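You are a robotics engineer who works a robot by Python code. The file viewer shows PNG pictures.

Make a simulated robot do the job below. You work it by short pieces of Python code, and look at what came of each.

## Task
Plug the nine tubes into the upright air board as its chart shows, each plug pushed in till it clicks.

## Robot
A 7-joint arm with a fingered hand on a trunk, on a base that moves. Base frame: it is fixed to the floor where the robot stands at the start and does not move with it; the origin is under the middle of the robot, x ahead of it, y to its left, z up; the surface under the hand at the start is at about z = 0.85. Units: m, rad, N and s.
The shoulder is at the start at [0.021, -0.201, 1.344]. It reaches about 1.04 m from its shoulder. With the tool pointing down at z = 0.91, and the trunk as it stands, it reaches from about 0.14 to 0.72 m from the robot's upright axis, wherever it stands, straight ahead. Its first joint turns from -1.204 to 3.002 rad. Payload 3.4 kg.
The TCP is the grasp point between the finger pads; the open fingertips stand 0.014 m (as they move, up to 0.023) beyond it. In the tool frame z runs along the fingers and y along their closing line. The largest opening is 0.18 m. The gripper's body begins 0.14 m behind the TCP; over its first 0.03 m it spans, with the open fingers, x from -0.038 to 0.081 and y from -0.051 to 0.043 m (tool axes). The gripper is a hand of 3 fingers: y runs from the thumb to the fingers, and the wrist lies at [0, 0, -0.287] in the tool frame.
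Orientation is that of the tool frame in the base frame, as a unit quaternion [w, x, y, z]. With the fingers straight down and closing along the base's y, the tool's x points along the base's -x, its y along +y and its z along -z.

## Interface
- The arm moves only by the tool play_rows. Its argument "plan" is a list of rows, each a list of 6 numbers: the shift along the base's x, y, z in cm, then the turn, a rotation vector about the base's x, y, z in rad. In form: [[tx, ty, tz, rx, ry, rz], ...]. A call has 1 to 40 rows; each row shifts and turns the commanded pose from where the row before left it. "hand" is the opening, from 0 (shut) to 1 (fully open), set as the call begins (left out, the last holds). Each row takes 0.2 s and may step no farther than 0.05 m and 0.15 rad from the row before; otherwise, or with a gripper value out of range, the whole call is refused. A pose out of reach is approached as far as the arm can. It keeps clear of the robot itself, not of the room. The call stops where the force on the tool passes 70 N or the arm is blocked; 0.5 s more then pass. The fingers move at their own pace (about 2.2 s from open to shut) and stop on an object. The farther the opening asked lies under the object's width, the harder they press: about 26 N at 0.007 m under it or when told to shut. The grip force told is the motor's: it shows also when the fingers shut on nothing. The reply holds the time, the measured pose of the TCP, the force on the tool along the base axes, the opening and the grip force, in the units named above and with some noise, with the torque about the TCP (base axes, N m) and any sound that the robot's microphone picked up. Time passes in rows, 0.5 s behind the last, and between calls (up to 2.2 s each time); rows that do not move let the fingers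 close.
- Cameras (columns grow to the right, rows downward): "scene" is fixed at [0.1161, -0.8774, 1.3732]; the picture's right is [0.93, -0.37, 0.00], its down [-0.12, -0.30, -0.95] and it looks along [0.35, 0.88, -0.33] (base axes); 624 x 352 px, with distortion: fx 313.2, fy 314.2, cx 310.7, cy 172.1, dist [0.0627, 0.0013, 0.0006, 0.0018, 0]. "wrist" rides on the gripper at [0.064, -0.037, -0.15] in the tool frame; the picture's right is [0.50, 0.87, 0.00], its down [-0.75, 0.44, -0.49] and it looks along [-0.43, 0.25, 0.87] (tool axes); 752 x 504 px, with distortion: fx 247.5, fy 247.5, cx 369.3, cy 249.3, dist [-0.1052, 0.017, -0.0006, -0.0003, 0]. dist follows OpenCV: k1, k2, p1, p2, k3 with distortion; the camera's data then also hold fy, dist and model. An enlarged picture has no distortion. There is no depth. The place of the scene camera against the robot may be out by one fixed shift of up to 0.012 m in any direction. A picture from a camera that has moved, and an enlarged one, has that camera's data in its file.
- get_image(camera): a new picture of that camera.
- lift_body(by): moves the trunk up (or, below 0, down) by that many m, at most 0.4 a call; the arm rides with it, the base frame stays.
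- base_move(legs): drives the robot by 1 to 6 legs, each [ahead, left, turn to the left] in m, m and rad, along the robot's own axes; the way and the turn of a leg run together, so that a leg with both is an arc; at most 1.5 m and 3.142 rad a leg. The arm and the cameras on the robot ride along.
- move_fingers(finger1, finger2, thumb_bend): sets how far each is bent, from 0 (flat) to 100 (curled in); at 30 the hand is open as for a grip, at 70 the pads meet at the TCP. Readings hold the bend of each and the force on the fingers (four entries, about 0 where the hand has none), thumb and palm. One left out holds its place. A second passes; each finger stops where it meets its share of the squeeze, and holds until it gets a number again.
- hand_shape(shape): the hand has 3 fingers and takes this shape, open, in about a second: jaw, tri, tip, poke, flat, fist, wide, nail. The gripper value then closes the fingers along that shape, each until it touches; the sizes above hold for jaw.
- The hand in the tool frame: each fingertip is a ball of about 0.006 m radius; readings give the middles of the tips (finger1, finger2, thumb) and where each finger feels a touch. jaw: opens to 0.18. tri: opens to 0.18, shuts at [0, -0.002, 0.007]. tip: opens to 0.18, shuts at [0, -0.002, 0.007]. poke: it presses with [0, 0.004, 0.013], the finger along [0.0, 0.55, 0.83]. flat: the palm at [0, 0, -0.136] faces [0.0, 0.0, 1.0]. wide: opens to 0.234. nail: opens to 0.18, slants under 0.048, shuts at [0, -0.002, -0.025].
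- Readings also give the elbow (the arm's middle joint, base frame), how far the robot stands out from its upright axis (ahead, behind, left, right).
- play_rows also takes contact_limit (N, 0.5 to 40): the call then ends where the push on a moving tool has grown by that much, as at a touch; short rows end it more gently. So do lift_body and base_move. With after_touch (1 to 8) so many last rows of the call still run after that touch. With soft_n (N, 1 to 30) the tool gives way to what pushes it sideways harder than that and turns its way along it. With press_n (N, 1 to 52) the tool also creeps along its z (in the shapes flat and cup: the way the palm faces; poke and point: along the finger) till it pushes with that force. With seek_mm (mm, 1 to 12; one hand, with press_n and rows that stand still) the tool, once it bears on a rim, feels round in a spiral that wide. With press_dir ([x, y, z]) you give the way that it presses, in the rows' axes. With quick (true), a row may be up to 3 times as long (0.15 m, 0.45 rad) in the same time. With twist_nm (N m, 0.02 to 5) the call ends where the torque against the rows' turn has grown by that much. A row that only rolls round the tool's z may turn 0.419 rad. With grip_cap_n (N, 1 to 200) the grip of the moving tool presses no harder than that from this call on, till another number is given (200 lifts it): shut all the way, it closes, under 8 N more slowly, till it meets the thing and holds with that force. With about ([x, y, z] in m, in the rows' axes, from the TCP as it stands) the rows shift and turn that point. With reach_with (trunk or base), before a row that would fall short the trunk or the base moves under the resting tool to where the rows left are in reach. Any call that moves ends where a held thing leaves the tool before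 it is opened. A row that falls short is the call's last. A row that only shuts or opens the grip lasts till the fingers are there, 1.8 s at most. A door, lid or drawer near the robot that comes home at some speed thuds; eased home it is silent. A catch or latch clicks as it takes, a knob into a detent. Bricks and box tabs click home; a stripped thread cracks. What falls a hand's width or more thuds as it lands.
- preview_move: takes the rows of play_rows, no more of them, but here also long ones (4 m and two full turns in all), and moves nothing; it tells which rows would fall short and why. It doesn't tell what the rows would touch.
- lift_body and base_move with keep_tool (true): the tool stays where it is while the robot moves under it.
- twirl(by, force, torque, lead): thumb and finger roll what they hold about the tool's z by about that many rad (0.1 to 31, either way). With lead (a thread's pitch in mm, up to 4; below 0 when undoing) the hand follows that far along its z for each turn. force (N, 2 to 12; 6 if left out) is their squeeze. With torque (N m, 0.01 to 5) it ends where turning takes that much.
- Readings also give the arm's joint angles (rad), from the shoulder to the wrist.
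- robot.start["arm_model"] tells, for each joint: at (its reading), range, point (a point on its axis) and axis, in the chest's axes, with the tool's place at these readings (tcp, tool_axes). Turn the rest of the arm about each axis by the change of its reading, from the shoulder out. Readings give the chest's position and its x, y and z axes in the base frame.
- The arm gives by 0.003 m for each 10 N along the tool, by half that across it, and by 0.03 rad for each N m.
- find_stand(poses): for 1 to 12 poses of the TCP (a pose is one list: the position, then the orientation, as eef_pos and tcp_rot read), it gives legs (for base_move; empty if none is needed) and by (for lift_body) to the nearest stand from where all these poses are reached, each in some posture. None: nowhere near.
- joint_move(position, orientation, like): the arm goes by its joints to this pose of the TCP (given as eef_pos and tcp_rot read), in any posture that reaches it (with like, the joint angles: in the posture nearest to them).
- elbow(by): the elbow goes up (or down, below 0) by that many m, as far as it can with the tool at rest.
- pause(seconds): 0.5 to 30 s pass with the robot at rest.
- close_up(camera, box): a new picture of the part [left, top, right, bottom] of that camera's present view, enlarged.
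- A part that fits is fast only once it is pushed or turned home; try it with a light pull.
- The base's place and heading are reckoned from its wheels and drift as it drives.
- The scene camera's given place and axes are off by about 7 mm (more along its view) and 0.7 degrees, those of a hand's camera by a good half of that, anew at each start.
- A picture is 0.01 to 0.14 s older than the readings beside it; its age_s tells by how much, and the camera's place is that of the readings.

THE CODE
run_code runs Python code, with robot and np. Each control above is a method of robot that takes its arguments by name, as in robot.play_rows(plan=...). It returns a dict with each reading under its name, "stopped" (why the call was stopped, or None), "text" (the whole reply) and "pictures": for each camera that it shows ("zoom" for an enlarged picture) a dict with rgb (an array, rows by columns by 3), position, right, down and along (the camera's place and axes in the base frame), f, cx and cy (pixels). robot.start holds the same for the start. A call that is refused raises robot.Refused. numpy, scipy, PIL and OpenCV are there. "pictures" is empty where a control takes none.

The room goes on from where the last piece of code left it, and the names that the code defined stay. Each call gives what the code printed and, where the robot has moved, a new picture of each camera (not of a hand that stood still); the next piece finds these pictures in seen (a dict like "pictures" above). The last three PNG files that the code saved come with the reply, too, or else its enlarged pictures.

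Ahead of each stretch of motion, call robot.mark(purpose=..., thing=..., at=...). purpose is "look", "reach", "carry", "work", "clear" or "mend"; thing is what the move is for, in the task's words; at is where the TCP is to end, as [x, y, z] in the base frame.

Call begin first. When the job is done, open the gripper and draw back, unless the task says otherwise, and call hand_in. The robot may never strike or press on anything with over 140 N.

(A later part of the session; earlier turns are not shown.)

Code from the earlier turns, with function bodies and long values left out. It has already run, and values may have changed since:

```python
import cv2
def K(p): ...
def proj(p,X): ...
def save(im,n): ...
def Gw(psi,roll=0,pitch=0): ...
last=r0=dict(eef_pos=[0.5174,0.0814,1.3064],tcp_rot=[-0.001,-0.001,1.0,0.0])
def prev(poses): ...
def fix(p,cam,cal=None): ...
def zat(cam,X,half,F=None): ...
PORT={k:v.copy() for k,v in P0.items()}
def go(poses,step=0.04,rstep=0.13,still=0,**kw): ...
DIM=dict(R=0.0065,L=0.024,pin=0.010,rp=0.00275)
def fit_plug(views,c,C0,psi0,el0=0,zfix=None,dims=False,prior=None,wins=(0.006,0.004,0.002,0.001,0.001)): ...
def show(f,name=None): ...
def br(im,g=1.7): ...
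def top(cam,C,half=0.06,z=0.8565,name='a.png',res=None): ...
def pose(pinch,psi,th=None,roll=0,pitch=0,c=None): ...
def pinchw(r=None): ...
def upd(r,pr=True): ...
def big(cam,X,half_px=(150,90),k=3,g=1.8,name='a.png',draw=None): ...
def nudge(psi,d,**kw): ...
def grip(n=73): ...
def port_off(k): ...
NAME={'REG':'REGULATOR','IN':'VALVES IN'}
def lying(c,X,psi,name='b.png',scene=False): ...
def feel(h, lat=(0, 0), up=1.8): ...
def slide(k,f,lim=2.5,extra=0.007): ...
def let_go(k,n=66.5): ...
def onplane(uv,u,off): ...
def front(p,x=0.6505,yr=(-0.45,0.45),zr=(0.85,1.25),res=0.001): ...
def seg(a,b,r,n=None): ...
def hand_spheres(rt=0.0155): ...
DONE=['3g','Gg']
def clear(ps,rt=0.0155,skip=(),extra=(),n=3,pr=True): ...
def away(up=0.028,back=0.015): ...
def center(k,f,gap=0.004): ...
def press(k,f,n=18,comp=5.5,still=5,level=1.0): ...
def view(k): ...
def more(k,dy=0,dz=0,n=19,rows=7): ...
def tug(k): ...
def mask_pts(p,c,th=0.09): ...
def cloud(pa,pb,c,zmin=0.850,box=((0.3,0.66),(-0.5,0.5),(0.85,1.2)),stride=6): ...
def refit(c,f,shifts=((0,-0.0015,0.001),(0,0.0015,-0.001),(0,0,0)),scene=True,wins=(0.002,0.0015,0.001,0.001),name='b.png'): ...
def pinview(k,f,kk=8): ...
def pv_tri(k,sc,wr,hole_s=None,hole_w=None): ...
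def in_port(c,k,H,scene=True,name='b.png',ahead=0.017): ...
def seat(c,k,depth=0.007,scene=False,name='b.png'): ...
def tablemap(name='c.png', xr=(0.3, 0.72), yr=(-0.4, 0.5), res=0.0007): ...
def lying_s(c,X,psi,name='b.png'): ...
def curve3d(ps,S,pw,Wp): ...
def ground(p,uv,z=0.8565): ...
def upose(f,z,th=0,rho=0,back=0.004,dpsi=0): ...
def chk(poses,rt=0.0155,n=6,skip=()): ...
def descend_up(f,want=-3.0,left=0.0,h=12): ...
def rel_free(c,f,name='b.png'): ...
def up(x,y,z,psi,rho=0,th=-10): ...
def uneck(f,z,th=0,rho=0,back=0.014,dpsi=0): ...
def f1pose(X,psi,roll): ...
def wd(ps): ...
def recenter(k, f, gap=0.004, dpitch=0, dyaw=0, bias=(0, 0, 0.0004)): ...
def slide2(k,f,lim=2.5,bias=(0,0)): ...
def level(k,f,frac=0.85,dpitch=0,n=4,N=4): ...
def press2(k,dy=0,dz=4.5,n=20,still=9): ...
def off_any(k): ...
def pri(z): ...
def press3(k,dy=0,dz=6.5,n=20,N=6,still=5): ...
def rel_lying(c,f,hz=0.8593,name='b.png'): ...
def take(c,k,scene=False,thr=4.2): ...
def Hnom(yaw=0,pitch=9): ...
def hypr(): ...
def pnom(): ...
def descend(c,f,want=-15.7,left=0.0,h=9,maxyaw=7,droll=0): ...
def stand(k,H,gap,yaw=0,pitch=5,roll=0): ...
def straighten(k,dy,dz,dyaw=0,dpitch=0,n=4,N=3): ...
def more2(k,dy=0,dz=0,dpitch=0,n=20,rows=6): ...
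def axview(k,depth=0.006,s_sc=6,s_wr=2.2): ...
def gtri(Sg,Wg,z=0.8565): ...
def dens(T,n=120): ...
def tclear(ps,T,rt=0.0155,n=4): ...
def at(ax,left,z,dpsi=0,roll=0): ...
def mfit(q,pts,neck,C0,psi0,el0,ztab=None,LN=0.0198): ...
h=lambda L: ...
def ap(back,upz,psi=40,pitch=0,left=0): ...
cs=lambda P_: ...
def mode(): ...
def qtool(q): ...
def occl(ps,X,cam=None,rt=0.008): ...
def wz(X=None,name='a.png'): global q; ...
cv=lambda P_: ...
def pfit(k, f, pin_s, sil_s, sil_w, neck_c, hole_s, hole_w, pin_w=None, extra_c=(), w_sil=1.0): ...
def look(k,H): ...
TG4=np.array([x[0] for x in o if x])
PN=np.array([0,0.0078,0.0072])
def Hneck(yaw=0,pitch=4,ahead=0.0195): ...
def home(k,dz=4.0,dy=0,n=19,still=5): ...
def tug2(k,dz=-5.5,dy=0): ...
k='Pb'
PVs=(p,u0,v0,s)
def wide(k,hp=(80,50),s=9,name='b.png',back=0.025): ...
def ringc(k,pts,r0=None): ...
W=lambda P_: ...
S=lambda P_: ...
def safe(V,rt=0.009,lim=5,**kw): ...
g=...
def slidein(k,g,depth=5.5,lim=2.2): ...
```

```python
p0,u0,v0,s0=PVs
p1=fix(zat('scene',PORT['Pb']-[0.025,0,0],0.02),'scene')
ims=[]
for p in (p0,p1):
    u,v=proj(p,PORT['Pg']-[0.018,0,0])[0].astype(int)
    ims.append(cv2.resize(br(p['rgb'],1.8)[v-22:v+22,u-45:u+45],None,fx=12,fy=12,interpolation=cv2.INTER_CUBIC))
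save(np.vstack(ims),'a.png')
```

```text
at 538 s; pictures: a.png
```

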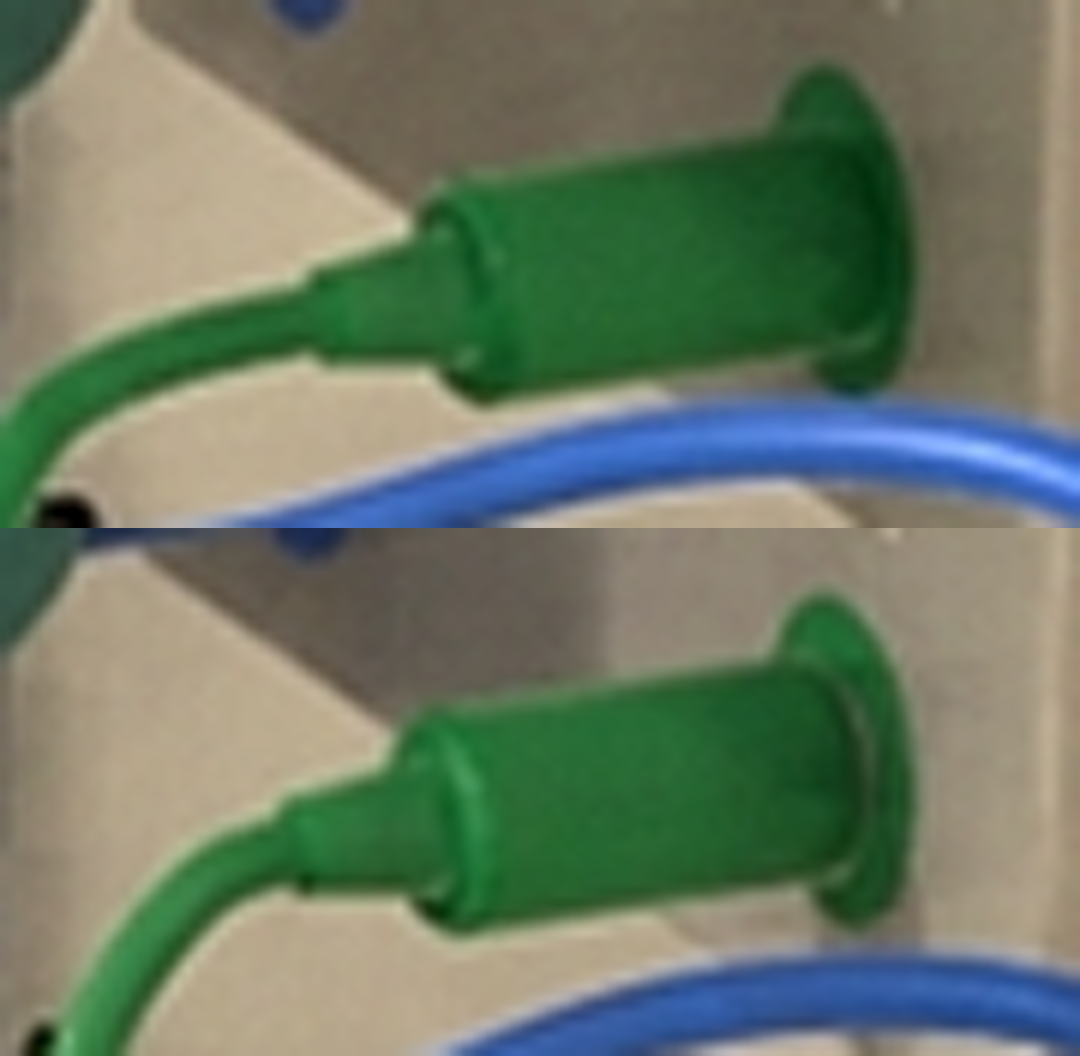

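```python
k='Pg'; d=port_off(k)
for yaw in (0,-10,-20,-28):
    P=pose(PORT[k]+[-0.030,0,0.0025],yaw,pitch=3,c=PN)
    print(yaw,'wd',wd(P),clear(P,pr=False,skip=('Pg',)),tclear(P,TG4,n=3)); t=prev([P])['text']; print('   ',t.split('\n')[0][:200])
print([ (j['range']) for j in robot.start['arm_model']['joints']] if 'joints' in robot.start['arm_model'] else robot.start['arm_model'])
```

```text
view offset mm [0.  0.4 0.3] ['IN', '1b']
0 wd 0.578 21 [('f2prox', 2, [0.555, 0.168, 1.053]), ('f2mid', 19, [0.552, 0.164, 1.047]), ('palm', 31, [0.556, 0.17, 1.056])]
    every row is in reach
-10 wd 0.607 17 [('f2prox', -7, [0.555, 0.168, 1.053]), ('f2mid', 8, [0.552, 0.164, 1.047]), ('palm', 39, [0.562, 0.176, 1.065])]
    every row is in reach
-20 wd 0.641 14 [('f2prox', -9, [0.555, 0.168, 1.053]), ('f2mid', -2, [0.553, 0.166, 1.05]), ('palm', 47, [0.571, 0.184, 1.076])]
    every row is in reach
-28 wd 0.669 12 [('f2prox', -3, [0.553, 0.166, 1.05]), ('f2mid', -1, [0.553, 0.166, 1.05]), ('f2dist', 46, [0.547, 0.159, 1.038])]
    every row is in reach
{'at': [1.79891, 0.15376, -1.1753, 1.56015, 1.80589, -1.99317, -0.06981], 'range': [[-1.15192, 2.96706], [-0.40143, 2.56563], [-2.56563, 2.56563], [0.03491, 2.51327], [-2.86234, 2.86234], [-2.00713, 2.00713], [-3.00197, 3.00197]], 'point': [[0.0157, -0.1234, 0.0008], [0.0157, -0.1984, 0.001], [0.1267, -0.216, 0.0272], [0.3874, -0.2278, 0.1013], [0.425, -0.1295, 0.1548], [0.5056, 0.0859, 0.2541], [0.5061, 0.0858, 0.1991]], 'axis': [[0.0, -1.0, 0.0019], [0.2294, -0.0019, -0.9733], [0.9619, -0.1527, 0.227], [-0.2691, -0.3789, 0.8854], [0.0595, 0.911, 0.408], [0.9975, -0.0698, 0.0103], [0.0101, -0.0029, -0.9999]], 'slides': [False, False, False, False, False, False, False], 'tcp': [0.5085, 0.0851, -0.0331], 'tool_axes': [[-0.9999, -0.0001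, -0.0101], [0.0, 1.0, -0.0029], [0.0101, -0.0029, -0.9999]]}
at 538 s; pictures: scene, wrist, 3193_zoom.png, 3194_zoom.png, 3195_zoom.png
```

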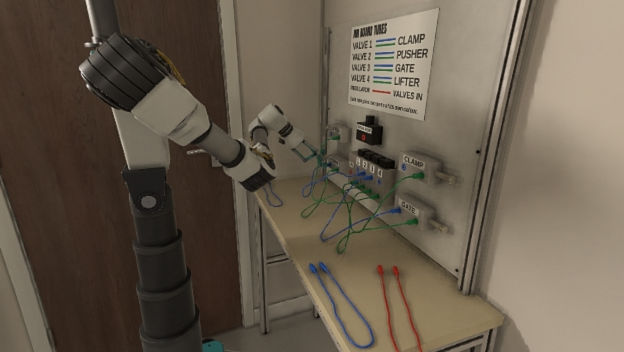

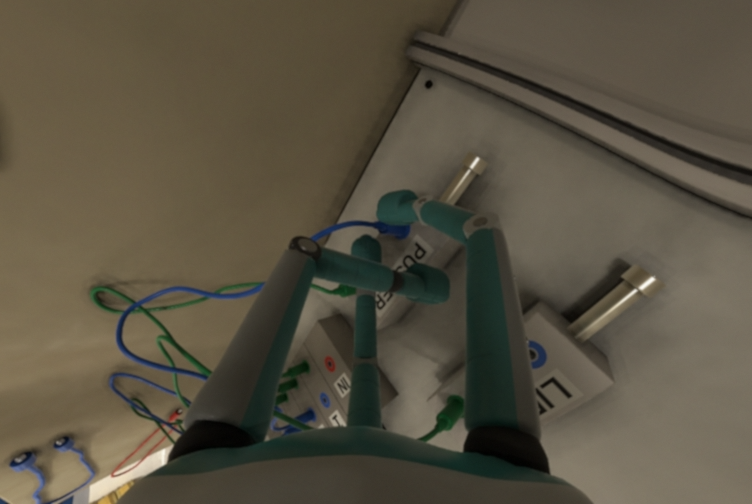

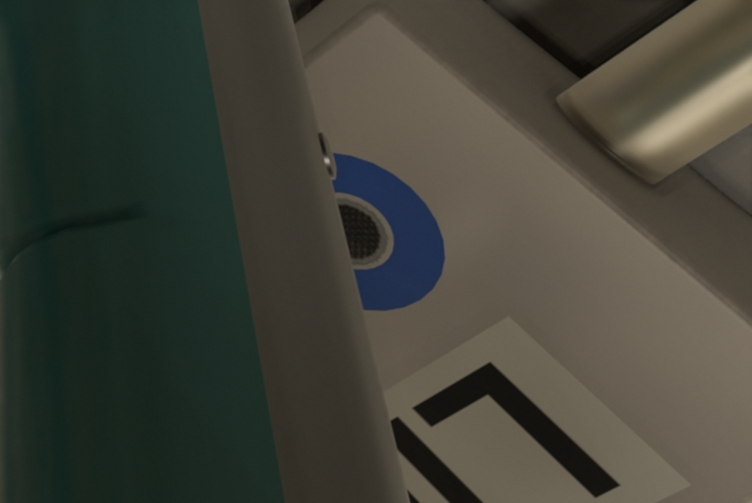

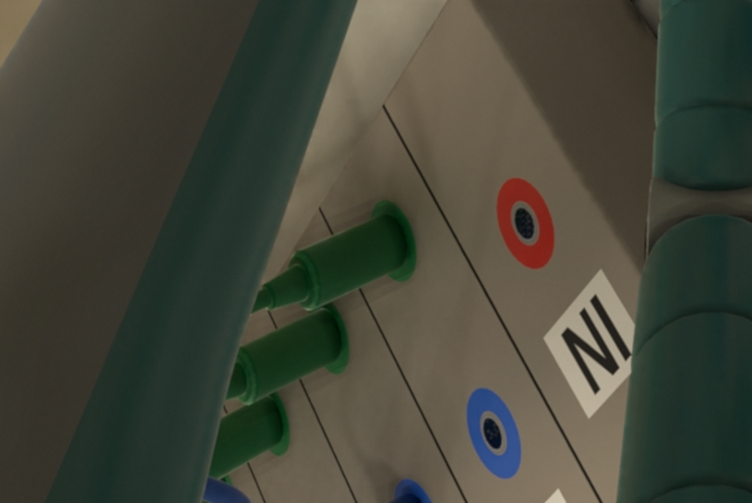

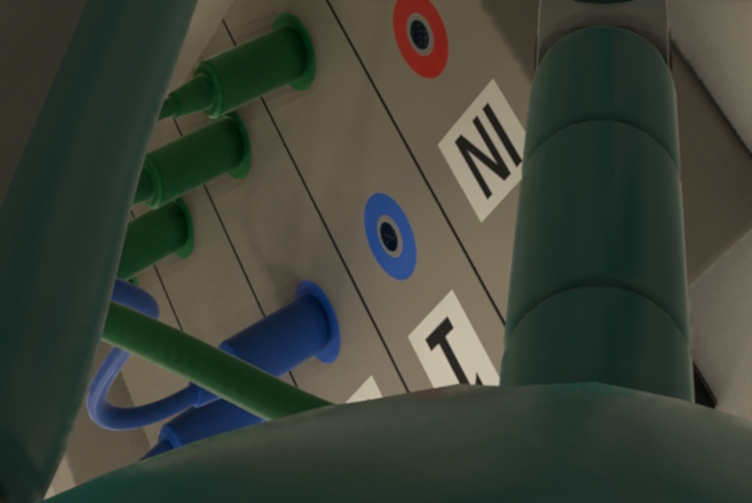

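```python
T=PORT[k]+[-0.030,0,0.0028]+d*[0,1,1]
V=[pose([0.606,0.269,0.993],-2,pitch=5,c=PN),pose([0.608,0.235,0.995],-6,pitch=4,c=PN),pose([0.614,0.199,0.993],-8,pitch=3,c=PN),pose(T+[-0.001,0,0.004],-8,pitch=3,c=PN),pose(T+[-0.001,0,0],-8,pitch=3,c=PN)]
if safe(V,rt=0.0155,skip=('Pg','Pb')):
    robot.mark(purpose='mend',thing='green plug at PUSHER, levered out 1.6 mm',at=[float(x) for x in V[-1][0]])
    go(V,step=0.02,still=1,contact_limit=4)
    print((pinchw()-PORT[k])*1000); wz(name='c.png'); axview(k,0.0084)
```

```text
clearance per leg [28, 30, 23, 19, 19] | every row is in reach
t 542.3 stop None pos [0.6066, 0.2003, 0.9771] F [0.2, 0.4, -0.3] M [0.0, 0.0, -0.04] bend [66.0, 66.0, 100.0] ff [0.0, 0.0, 0.0, 0.0, 0.0, 0.0] grip 0.1
   err mm [-0.2  1.5  1.7] deg [-0.    0.03 -0.01] q [0.689, -0.216, -1.251, 1.421, -0.225, -1.681, 1.344]
[-31.8185   2.3897   3.9214]
   view offset mm [0.  0.9 0.1] ['Lb']
at 542 s; pictures: scene, wrist, c.png, a.png, b.png
```

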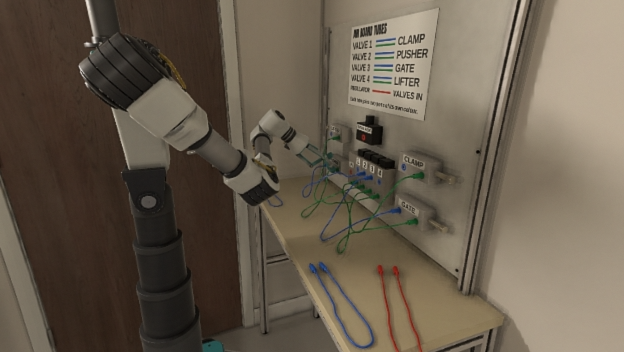

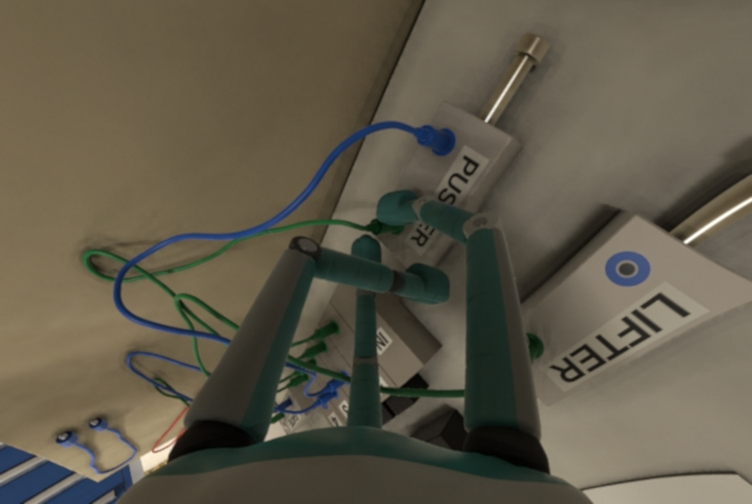

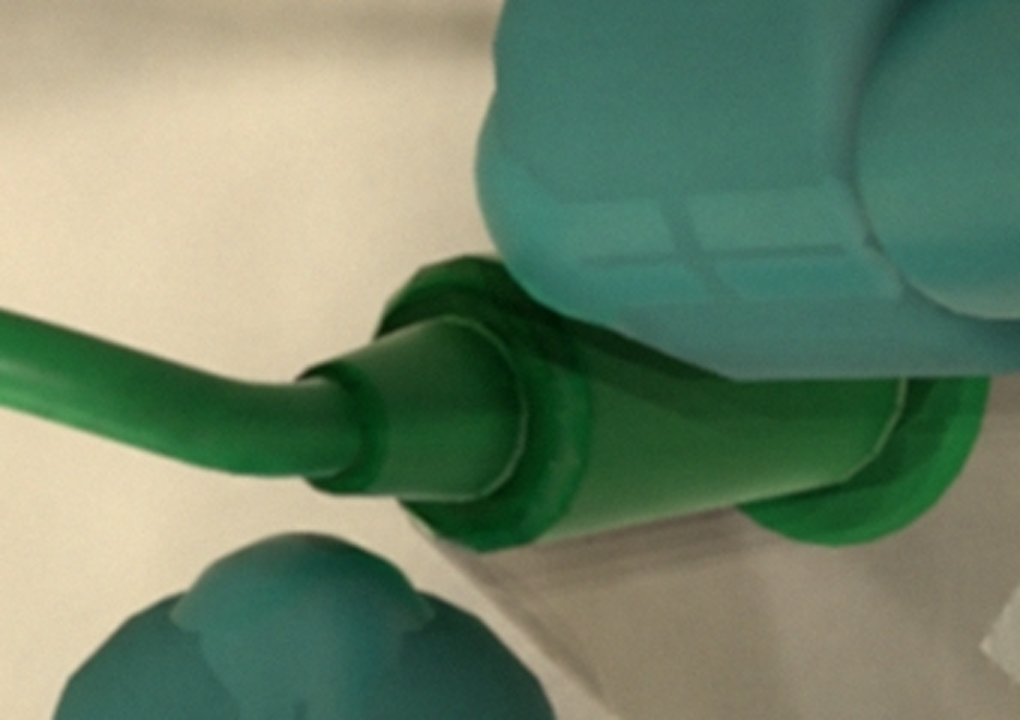

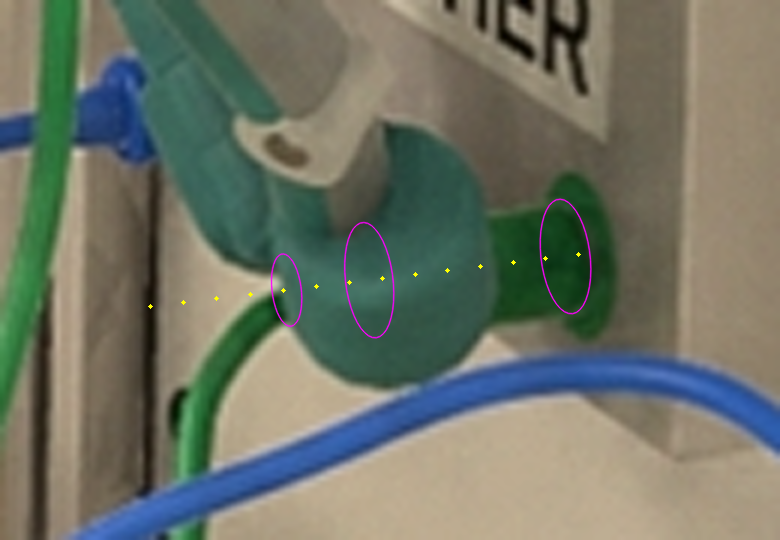

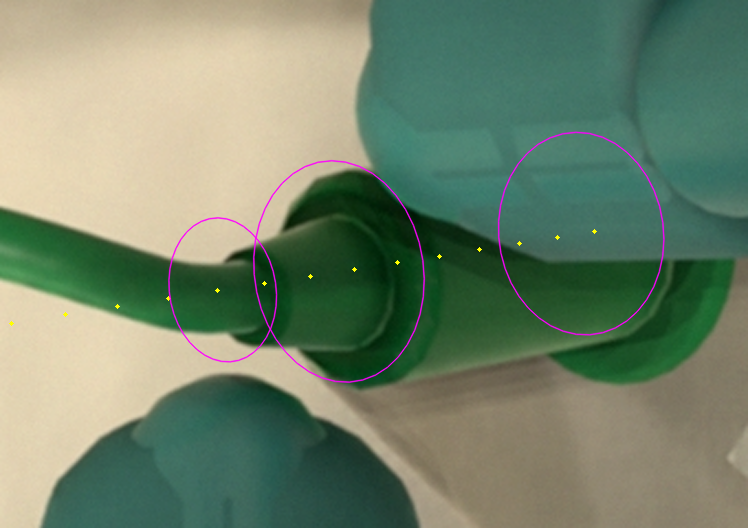

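```python
nudge(0,[-0.2,-0.3,-1.7]); grip(73); mode(); print((pinchw()-PORT[k])*1000); wz(name='c.png'); axview(k,0.0084)
```

```text
t 542.8 stop None pos [0.6082, 0.2006, 0.9756] F [0.4, 0.0, -0.7] M [-0.01, 0.0, -0.01] bend [66.0, 66.0, 100.0] ff [0.0, 0.0, 0.0, 0.0, 0.1, 0.0] grip 0.1
t 544.3 stop None pos [0.6085, 0.2002, 0.9752] F [1.44, -0.37, 0.28] M [-0.04, -0.01, 0.0] bend [70.0, 70.0, 100.0] ff [4.7, 4.3, 0.0, 0.0, 0.1, 0.1] grip 4.7
   extra {'touch': [[0.0034, 0.0041, 0.0068], [-0.0028, 0.0048, 0.0063], None]}
   tips [[0.0075, 0.0049, 0.0064], [-0.0069, 0.004, 0.0056]] [0.9743 0.9742]
   MODE ff [4.7, 4.3] sep 14.5 y 4.9 4.0 fw 0.4 up -0.4 lat 3.1
[-35.1342   1.8967   0.4225]
   view offset mm [0.  0.5 0.2] ['Lb']
at 544 s; pictures: scene, wrist, c.png, a.png, b.png
```

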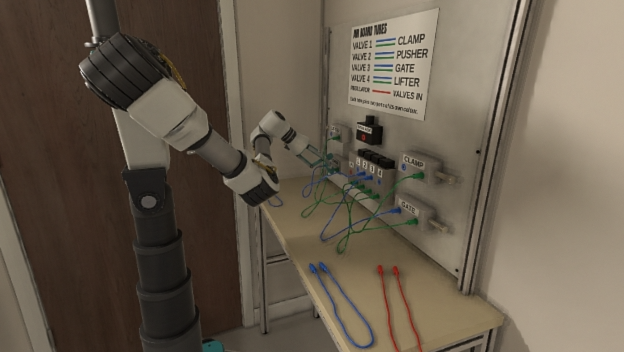

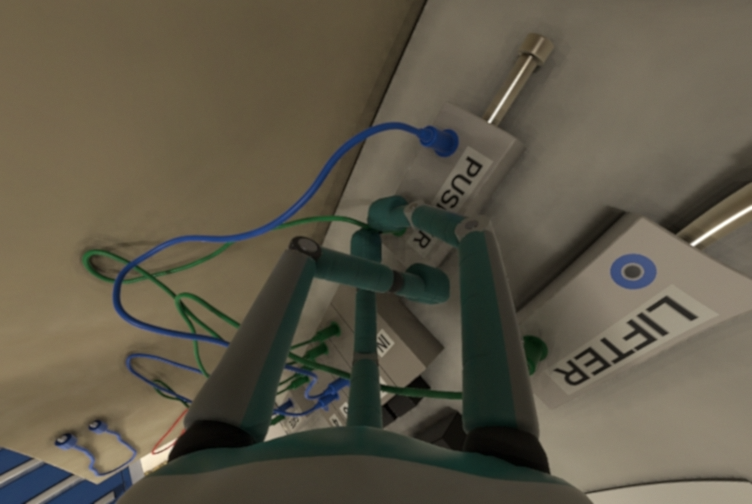

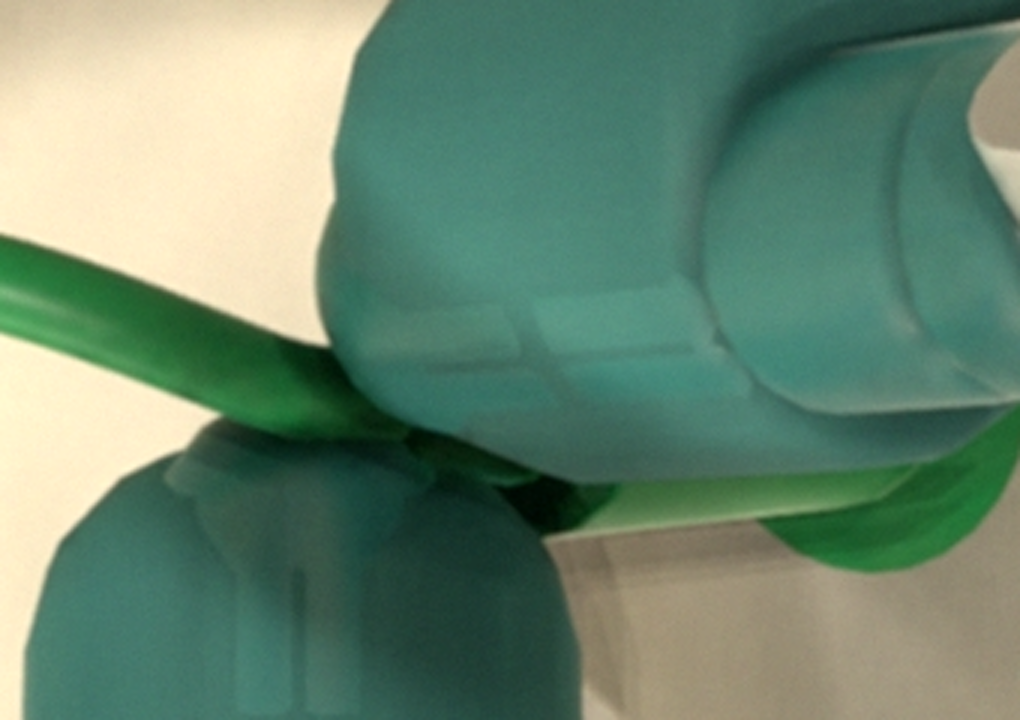

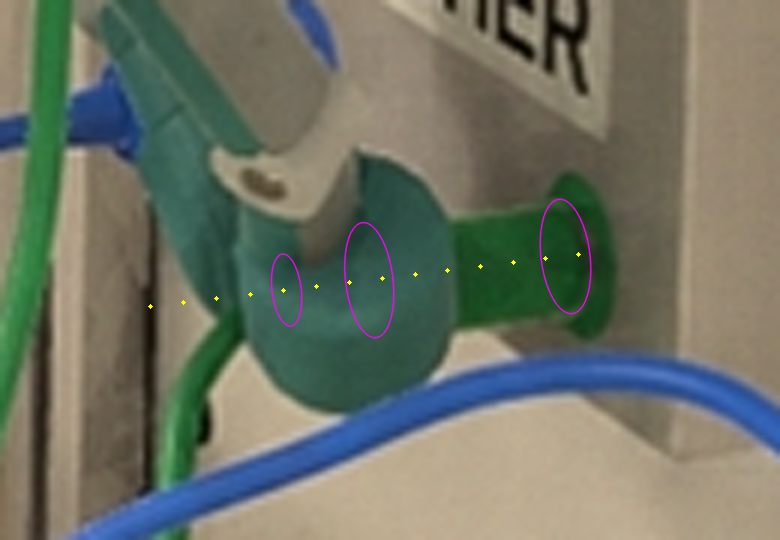

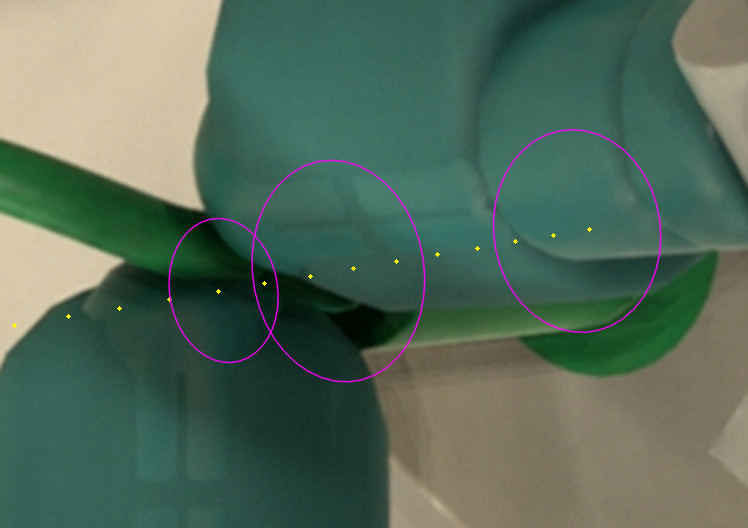

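```python
robot.mark(purpose='mend',thing='press the green plug at PUSHER home again',at=[float(x) for x in last['eef_pos']+np.array([0.011,0,0.005])])
home(k,dz=5.5,dy=-1.5,n=18,still=3)
```

```text
t 546.3 stop None pos [0.6201, 0.2006, 0.9815] F [-12.51, -0.12, 0.12] M [-0.01, 0.09, -0.03] bend [72.0, 71.0, 100.0] ff [8.7, 9.1, 0.1, 0.1, 0.0, 0.1] grip 9.0
   extra {'touch': [[0.0021, -0.0035, 0.0072], [-0.0054, -0.0037, 0.0071], None]}
   MODE ff [8.7, 9.1] sep 14.0 y -5.6 -5.5 fw 3.8 up -0.6 lat 3.8
   HEARD None [-30.9   1.   -0.3]
   view offset mm [ 0.   0.9 -0.6] ['Lb', '1g']
at 546 s; pictures: scene, wrist, a.png, b.png
```

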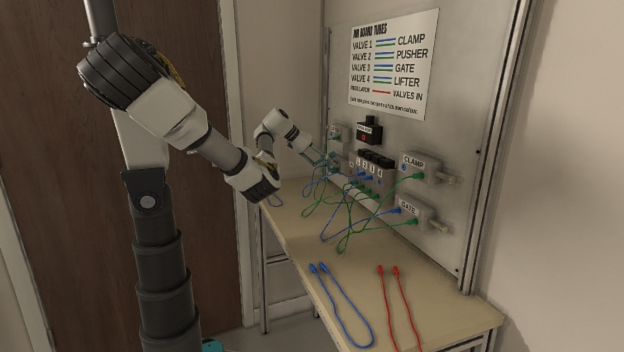

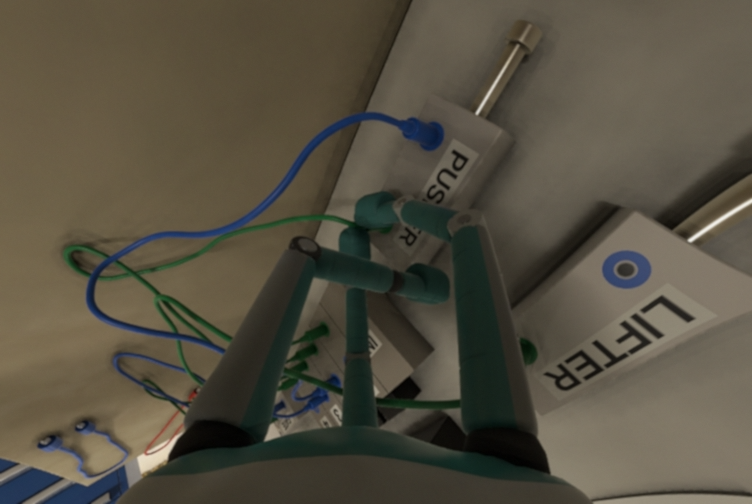

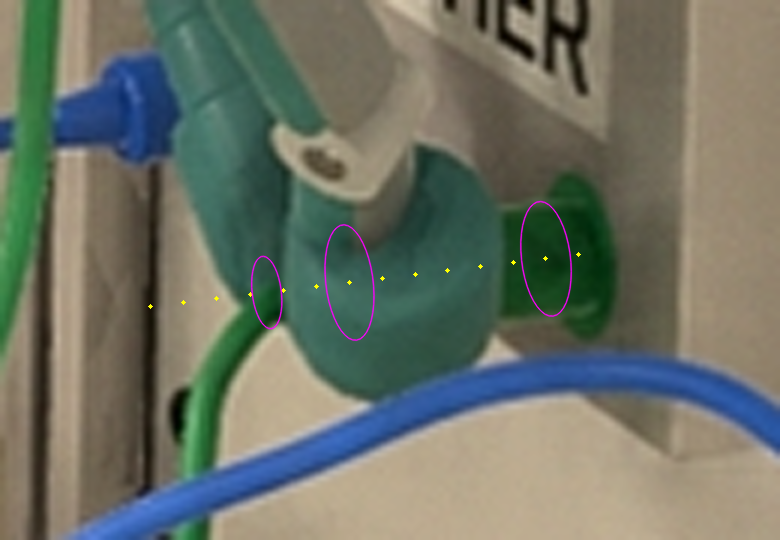

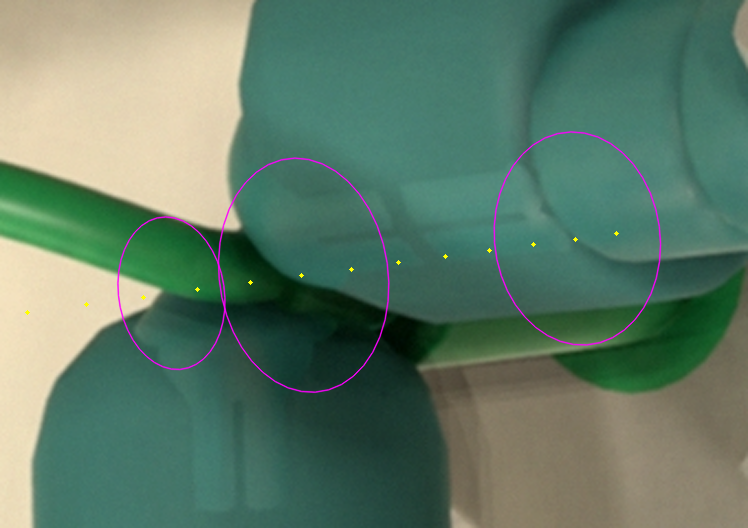

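```python
p2=fix(zat('scene',PORT['Pb']-[0.025,0,0],0.02),'scene')
ims=[]
for p in (p0,p1,p2):
    u,v=proj(p,PORT['Pg']-[0.008,0,0])[0].astype(int)
    ims.append(cv2.resize(br(p['rgb'],2.6)[v-18:v+18,u-25:u+25],None,fx=10,fy=10,interpolation=cv2.INTER_CUBIC))
save(np.hstack(ims),'a.png')
```

```text
at 546 s; pictures: a.png
```

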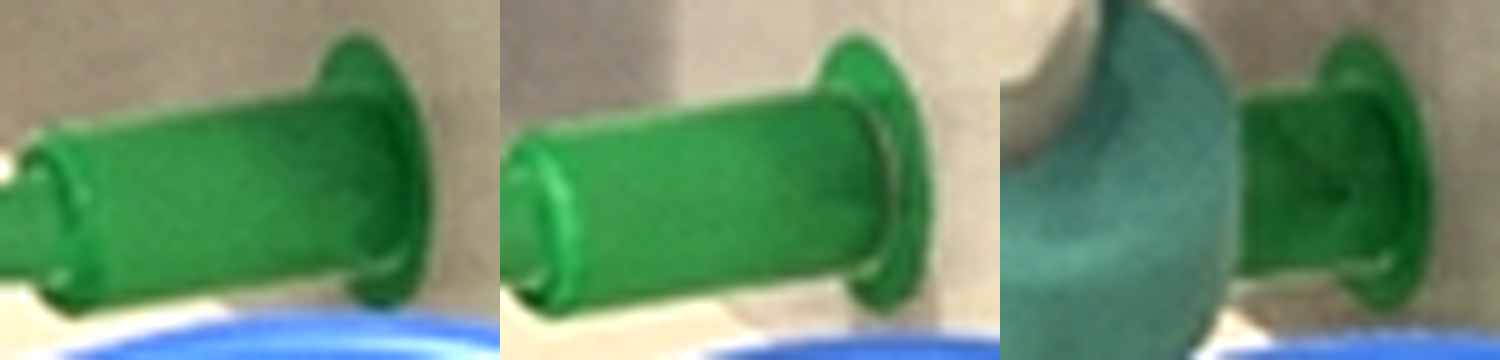

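```python
r=upd(robot.play_rows(plan=[[0,-0.03,0.08,0,0,0]]*2+[[0]*6]*2,press_n=20,press_dir=[1,0,0])); mode(); print(r.get('heard'))
def cmpPg():
    p2=fix(zat('scene',PORT['Pb']-[0.025,0,0],0.02),'scene'); ims=[]
    for p in (p0,p1,p2):
        u,v=proj(p,PORT['Pg']-[0.008,0,0])[0].astype(int)
        ims.append(cv2.resize(br(p['rgb'],2.6)[v-18:v+18,u-25:u+25],None,fx=10,fy=10,interpolation=cv2.INTER_CUBIC))
    return np.hstack(ims)
A=cmpPg()
r=upd(robot.play_rows(plan=[[-0.4,0,-0.24,0,0,0]]*3+[[0]*6]*4,press_n=3,press_dir=[-1,0,0])); mode(); print((pinchw()-PORT[k])*1000)
save(np.vstack([A,cmpPg()]),'a.png')
```

```text
t 547.7 stop None pos [0.6234, 0.2002, 0.9831] F [-16.04, -0.58, -0.02] M [-0.02, 0.14, -0.06] bend [73.0, 70.0, 100.0] ff [9.8, 8.3, 0.1, 0.1, 0.1, 0.0] grip 9.1
   extra {'touch': [[0.0015, -0.0079, 0.0058], [-0.0077, -0.0047, 0.007], None]}
   MODE ff [9.8, 8.3] sep 15.5 y -9.0 -5.6 fw 2.9 up -1.2 lat 4.6
None
t 549.3 stop stopped in row 6: the held thing left the tool; the commanded pose is now the measured one pos [0.6074, 0.1981, 0.9759] F [4.34, -0.27, 1.19] M [0.01, 0.03, -0.02] bend [70.0, 70.0, 100.0] ff [1.5, 0.8, 0.0, 0.1, 0.0, 0.0] grip 1.0
   extra {'touch': [[0.0041, 0.0053, 0.0093], [-0.0024, 0.007, 0.008], None], 'stopped in row 6': 'the held thing left the tool; the commanded pose is now the measured one'}
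   MODE ff [1.5, 0.8] sep 12.8 y 3.3 4.8 fw 3.4 up -0.1 lat 3.2
[-35.2529  -0.0531   0.7611]
at 549 s; pictures: scene, wrist, a.png
```

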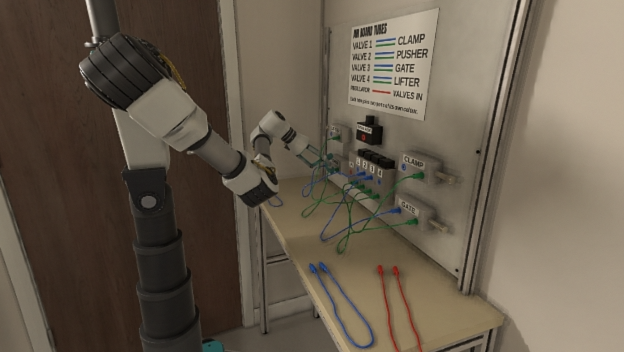

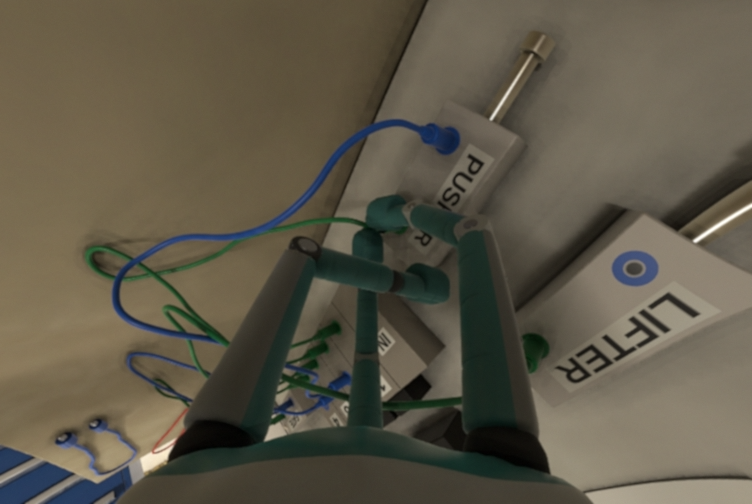

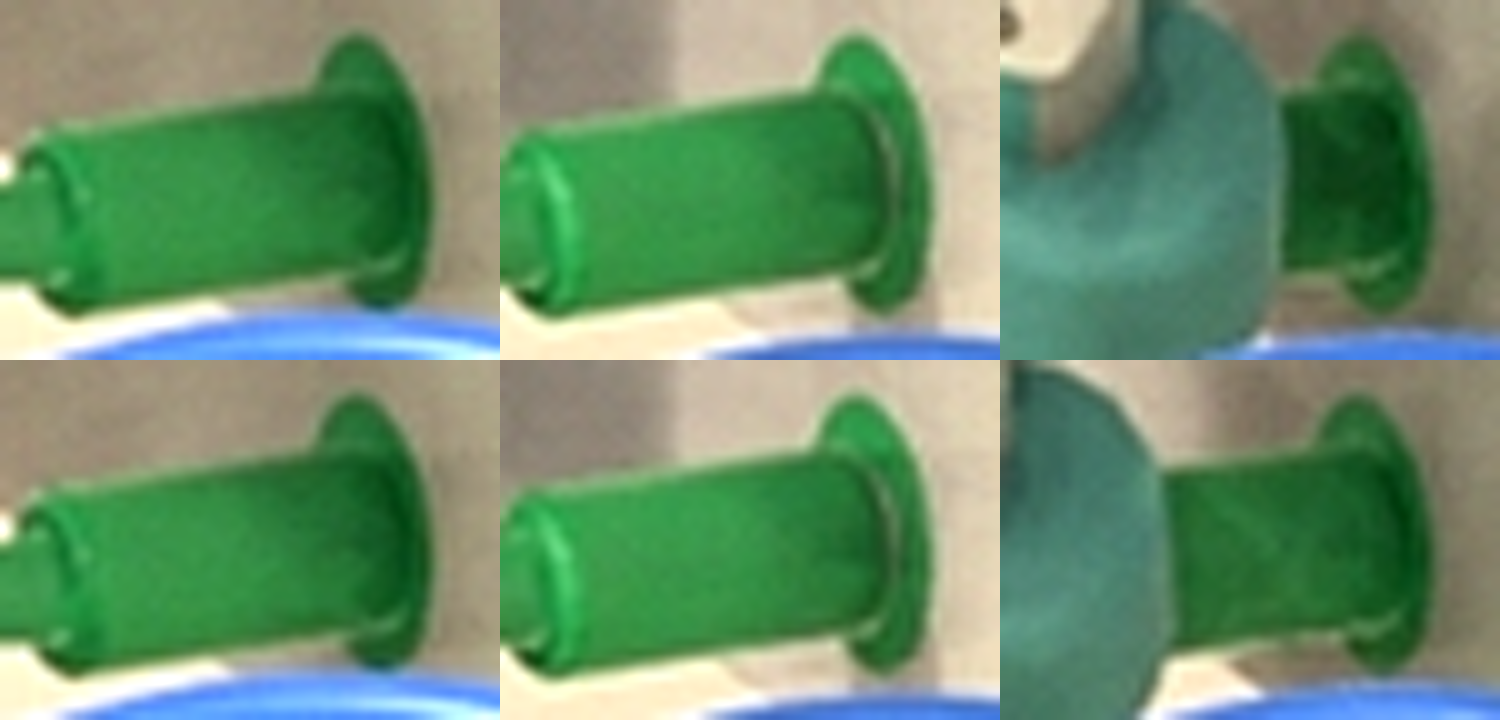

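```python
let_go(k)
k='4b'; c='b'
V=[pose([0.611,0.204,0.996],-8,pitch=3,c=PN),pose([0.585,0.235,1.005],-3,c=PN),pose([0.535,0.30,1.0],20,c=PN),pose([0.47,0.385,0.96],60,c=PN),pose([0.428,0.432,0.905],88,c=PN)]
for P in V: print(wd(P),tclear(P,TG4,n=1))
if safe(V,rt=0.0155,skip=('Pg',)):
    robot.mark(purpose='reach',thing='blue tube for VALVE 4 and LIFTER, first plug',at=[float(x) for x in V[-1][0]])
    go(V,step=0.04,still=1)
    top('wrist',[0.41,0.44],half=0.06,name='a.png')
```

```text
t 550.5 stop None pos [0.6076, 0.198, 0.976] F [-0.35, 0.25, -0.23] M [0.0, 0.01, 0.02] bend [66.0, 66.0, 100.0] ff [0.0, 0.1, 0.0, 0.0, 0.0, 0.0] grip 0.1
0.595 [('f2prox', 1, [0.558, 0.172, 1.059])]
0.583 [('f2mid', 12, [0.56, 0.174, 1.062])]
0.543 [('f2prox', 68, [0.564, 0.178, 1.067])]
0.551 [('palm', 133, [0.553, 0.166, 1.05])]
0.624 [('wrist', 83, [0.552, 0.164, 1.047])]
   clearance per leg [21, 26, 26, 58, 114] | every row is in reach
t 554.0 stop None pos [0.4286, 0.4213, 0.904] F [0.2, -0.9, -1.4] M [0.0, 0.01, -0.01] bend [66.0, 66.0, 100.0] ff [0.1, 0.0, 0.0, 0.0, 0.1, 0.0] grip 0.1
   err mm [ 0.7 -0.6 -0.2] deg [ 0.05 -0.1   0.06] q [0.977, -0.038, -1.656, 1.517, 0.878, -0.623, 0.12]
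at 554 s; pictures: scene, wrist, a.png
```

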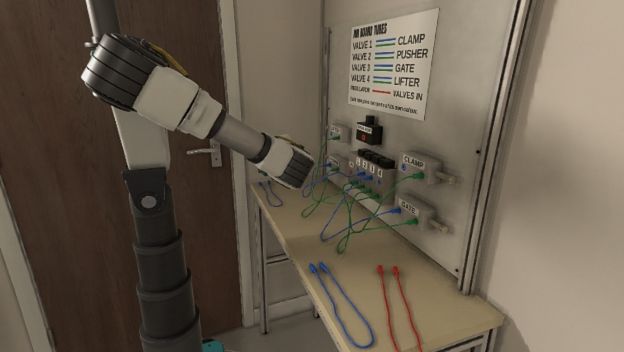

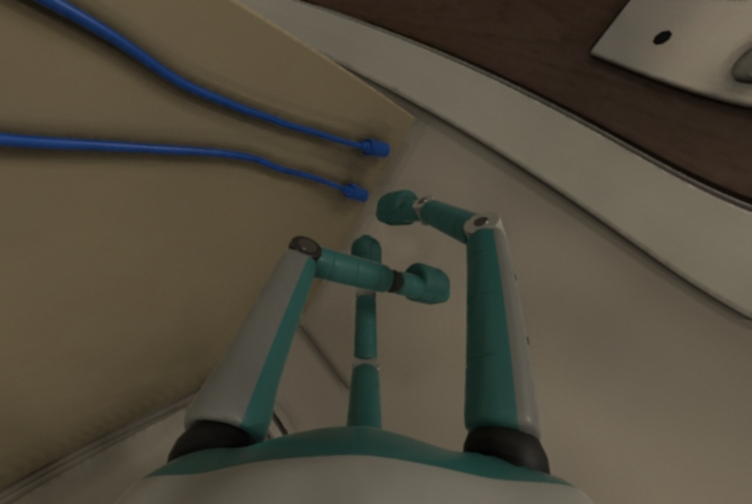

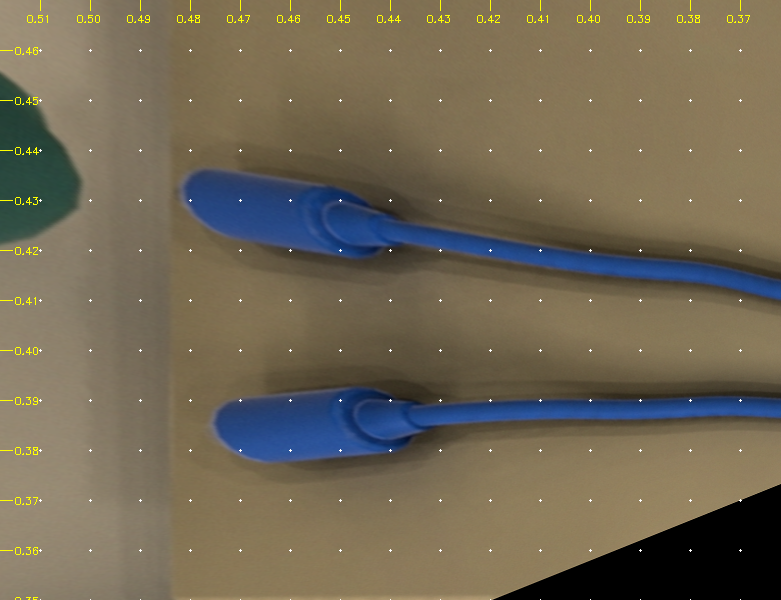

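```python
X=np.array([0.4285,0.462,0.8565])
f=lying('b',X,82)
f2=fit_plug([(zat('wrist',X,0.03),'wrist')],'b',f['C'],f['psi']); show(f2)
print((Gw(f['psi']).T@(pnom()-f['C'])*1000).round(1)); hypr()
```

```text
C [0.4273 0.4598 0.8565] psi 81.0 el -0.1 R 6.38 L 24.00 n [109] inl 83 sd [0.03 0.07 0.02] [0.2 0.1]
pinch rel to plug [-28.6  -5.7  48.6]
C [0.4296 0.4664 0.852 ] psi 82.3 el 3.4 R 6.40 L 24.00 n [109] inl 102 sd [0.32 0.85 0.59] [0.3 0.7]
[-27.8  -5.8  48.3]
hand yaw,pitch,roll [88.1 -0.1 -0.1]
at 554 s; pictures: b.png
```

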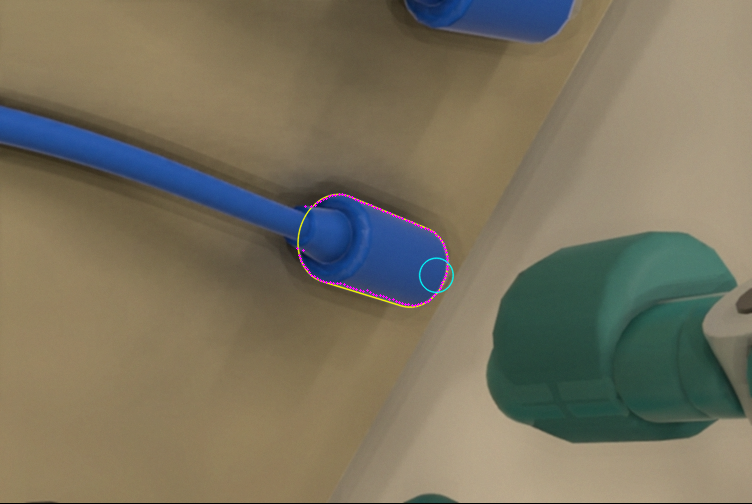

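```python
N=f['C']-f['a']*0.0175
go([pose([N[0],N[1],0.879],81.5,c=PN)],step=0.015,still=1)
f=lying('b',f['C'],f['psi']); wz(name='c.png'); print((Gw(f['psi']).T@(pnom()-f['C'])*1000).round(1))
```

```text
t 555.8 stop None pos [0.423, 0.4321, 0.8784] F [-0.5, -0.2, -0.3] M [-0.03, -0.02, 0.0] bend [66.0, 66.0, 100.0] ff [0.0, 0.1, 0.1, 0.0, 0.0, 0.0] grip 0.0
   err mm [-1.4 -0.3 -0.2] deg [0.08 0.34 0.15] q [0.85, -0.075, -1.628, 1.47, 0.649, -0.653, 0.271]
C [0.4266 0.4597 0.8565] psi 80.7 el -0.0 R 6.39 L 24.00 n [77] inl 58 sd [0.04 0.1  0.02] [0.2 0.1]
pinch rel to plug [-18.6   0.9  22.5]
[-17.8   0.7  22.3]
at 556 s; pictures: scene, wrist, b.png, c.png
```

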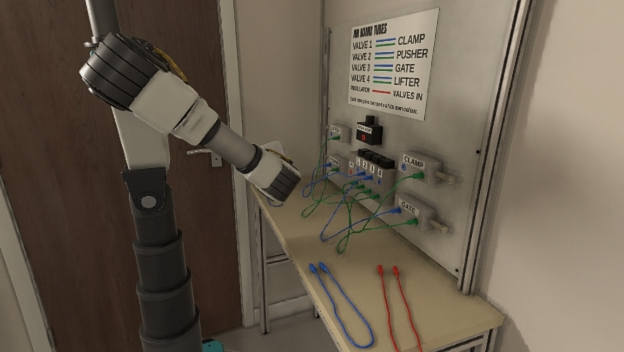

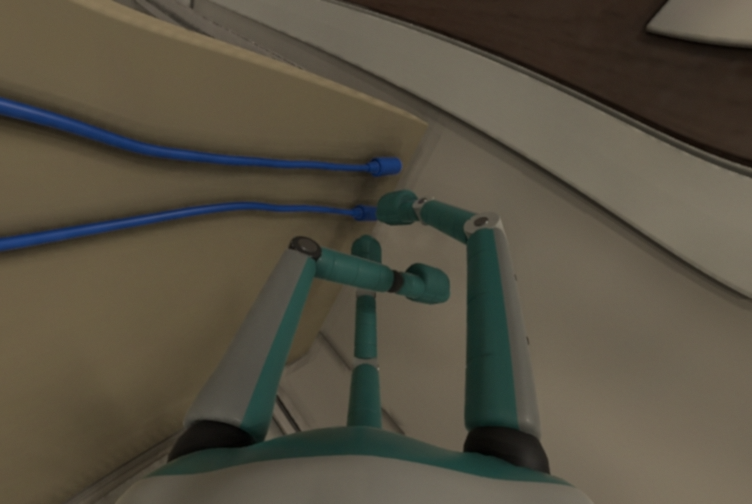

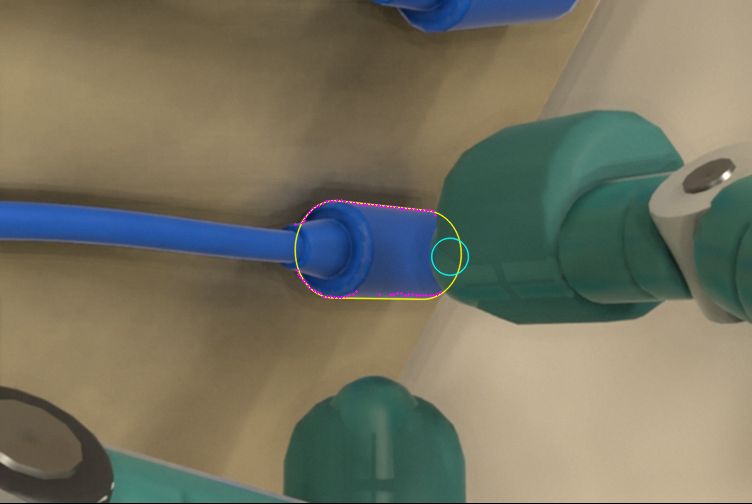

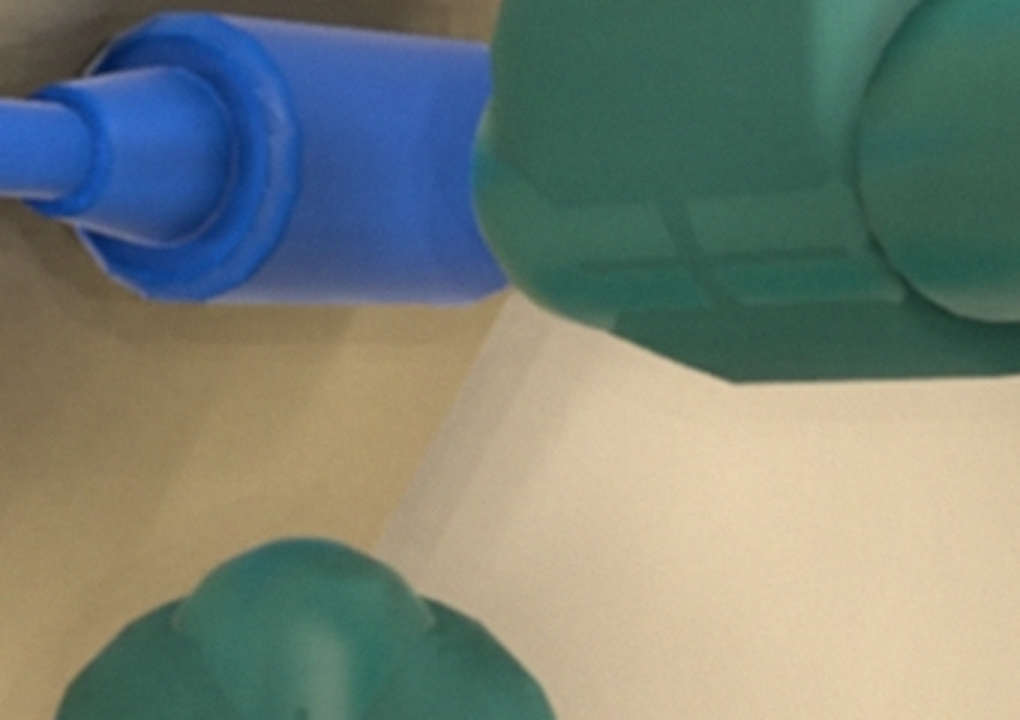

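```python
feel(23,(0.6,1.0),up=1.6); wz(name='c.png'); print((Gw(f['psi']).T@(pnom()-f['C'])*1000).round(1))
```

```text
t 558.9 stop None pos [0.4233, 0.4331, 0.8568] F [0.6, 0.0, 0.5] M [-0.01, -0.01, -0.01] bend [66.0, 67.0, 100.0] ff [0.1, 0.0, 0.0, 0.0, 0.0, 0.0] grip 0.0
   extra {'a touch in row 9; it went on from row 15': ''}
   tips [[0.0129, 0.008, 0.0065], [-0.0112, 0.0071, 0.0083]] [0.8592 0.8572]
[-17.5  -0.7   2. ]
at 559 s; pictures: scene, wrist, c.png
```

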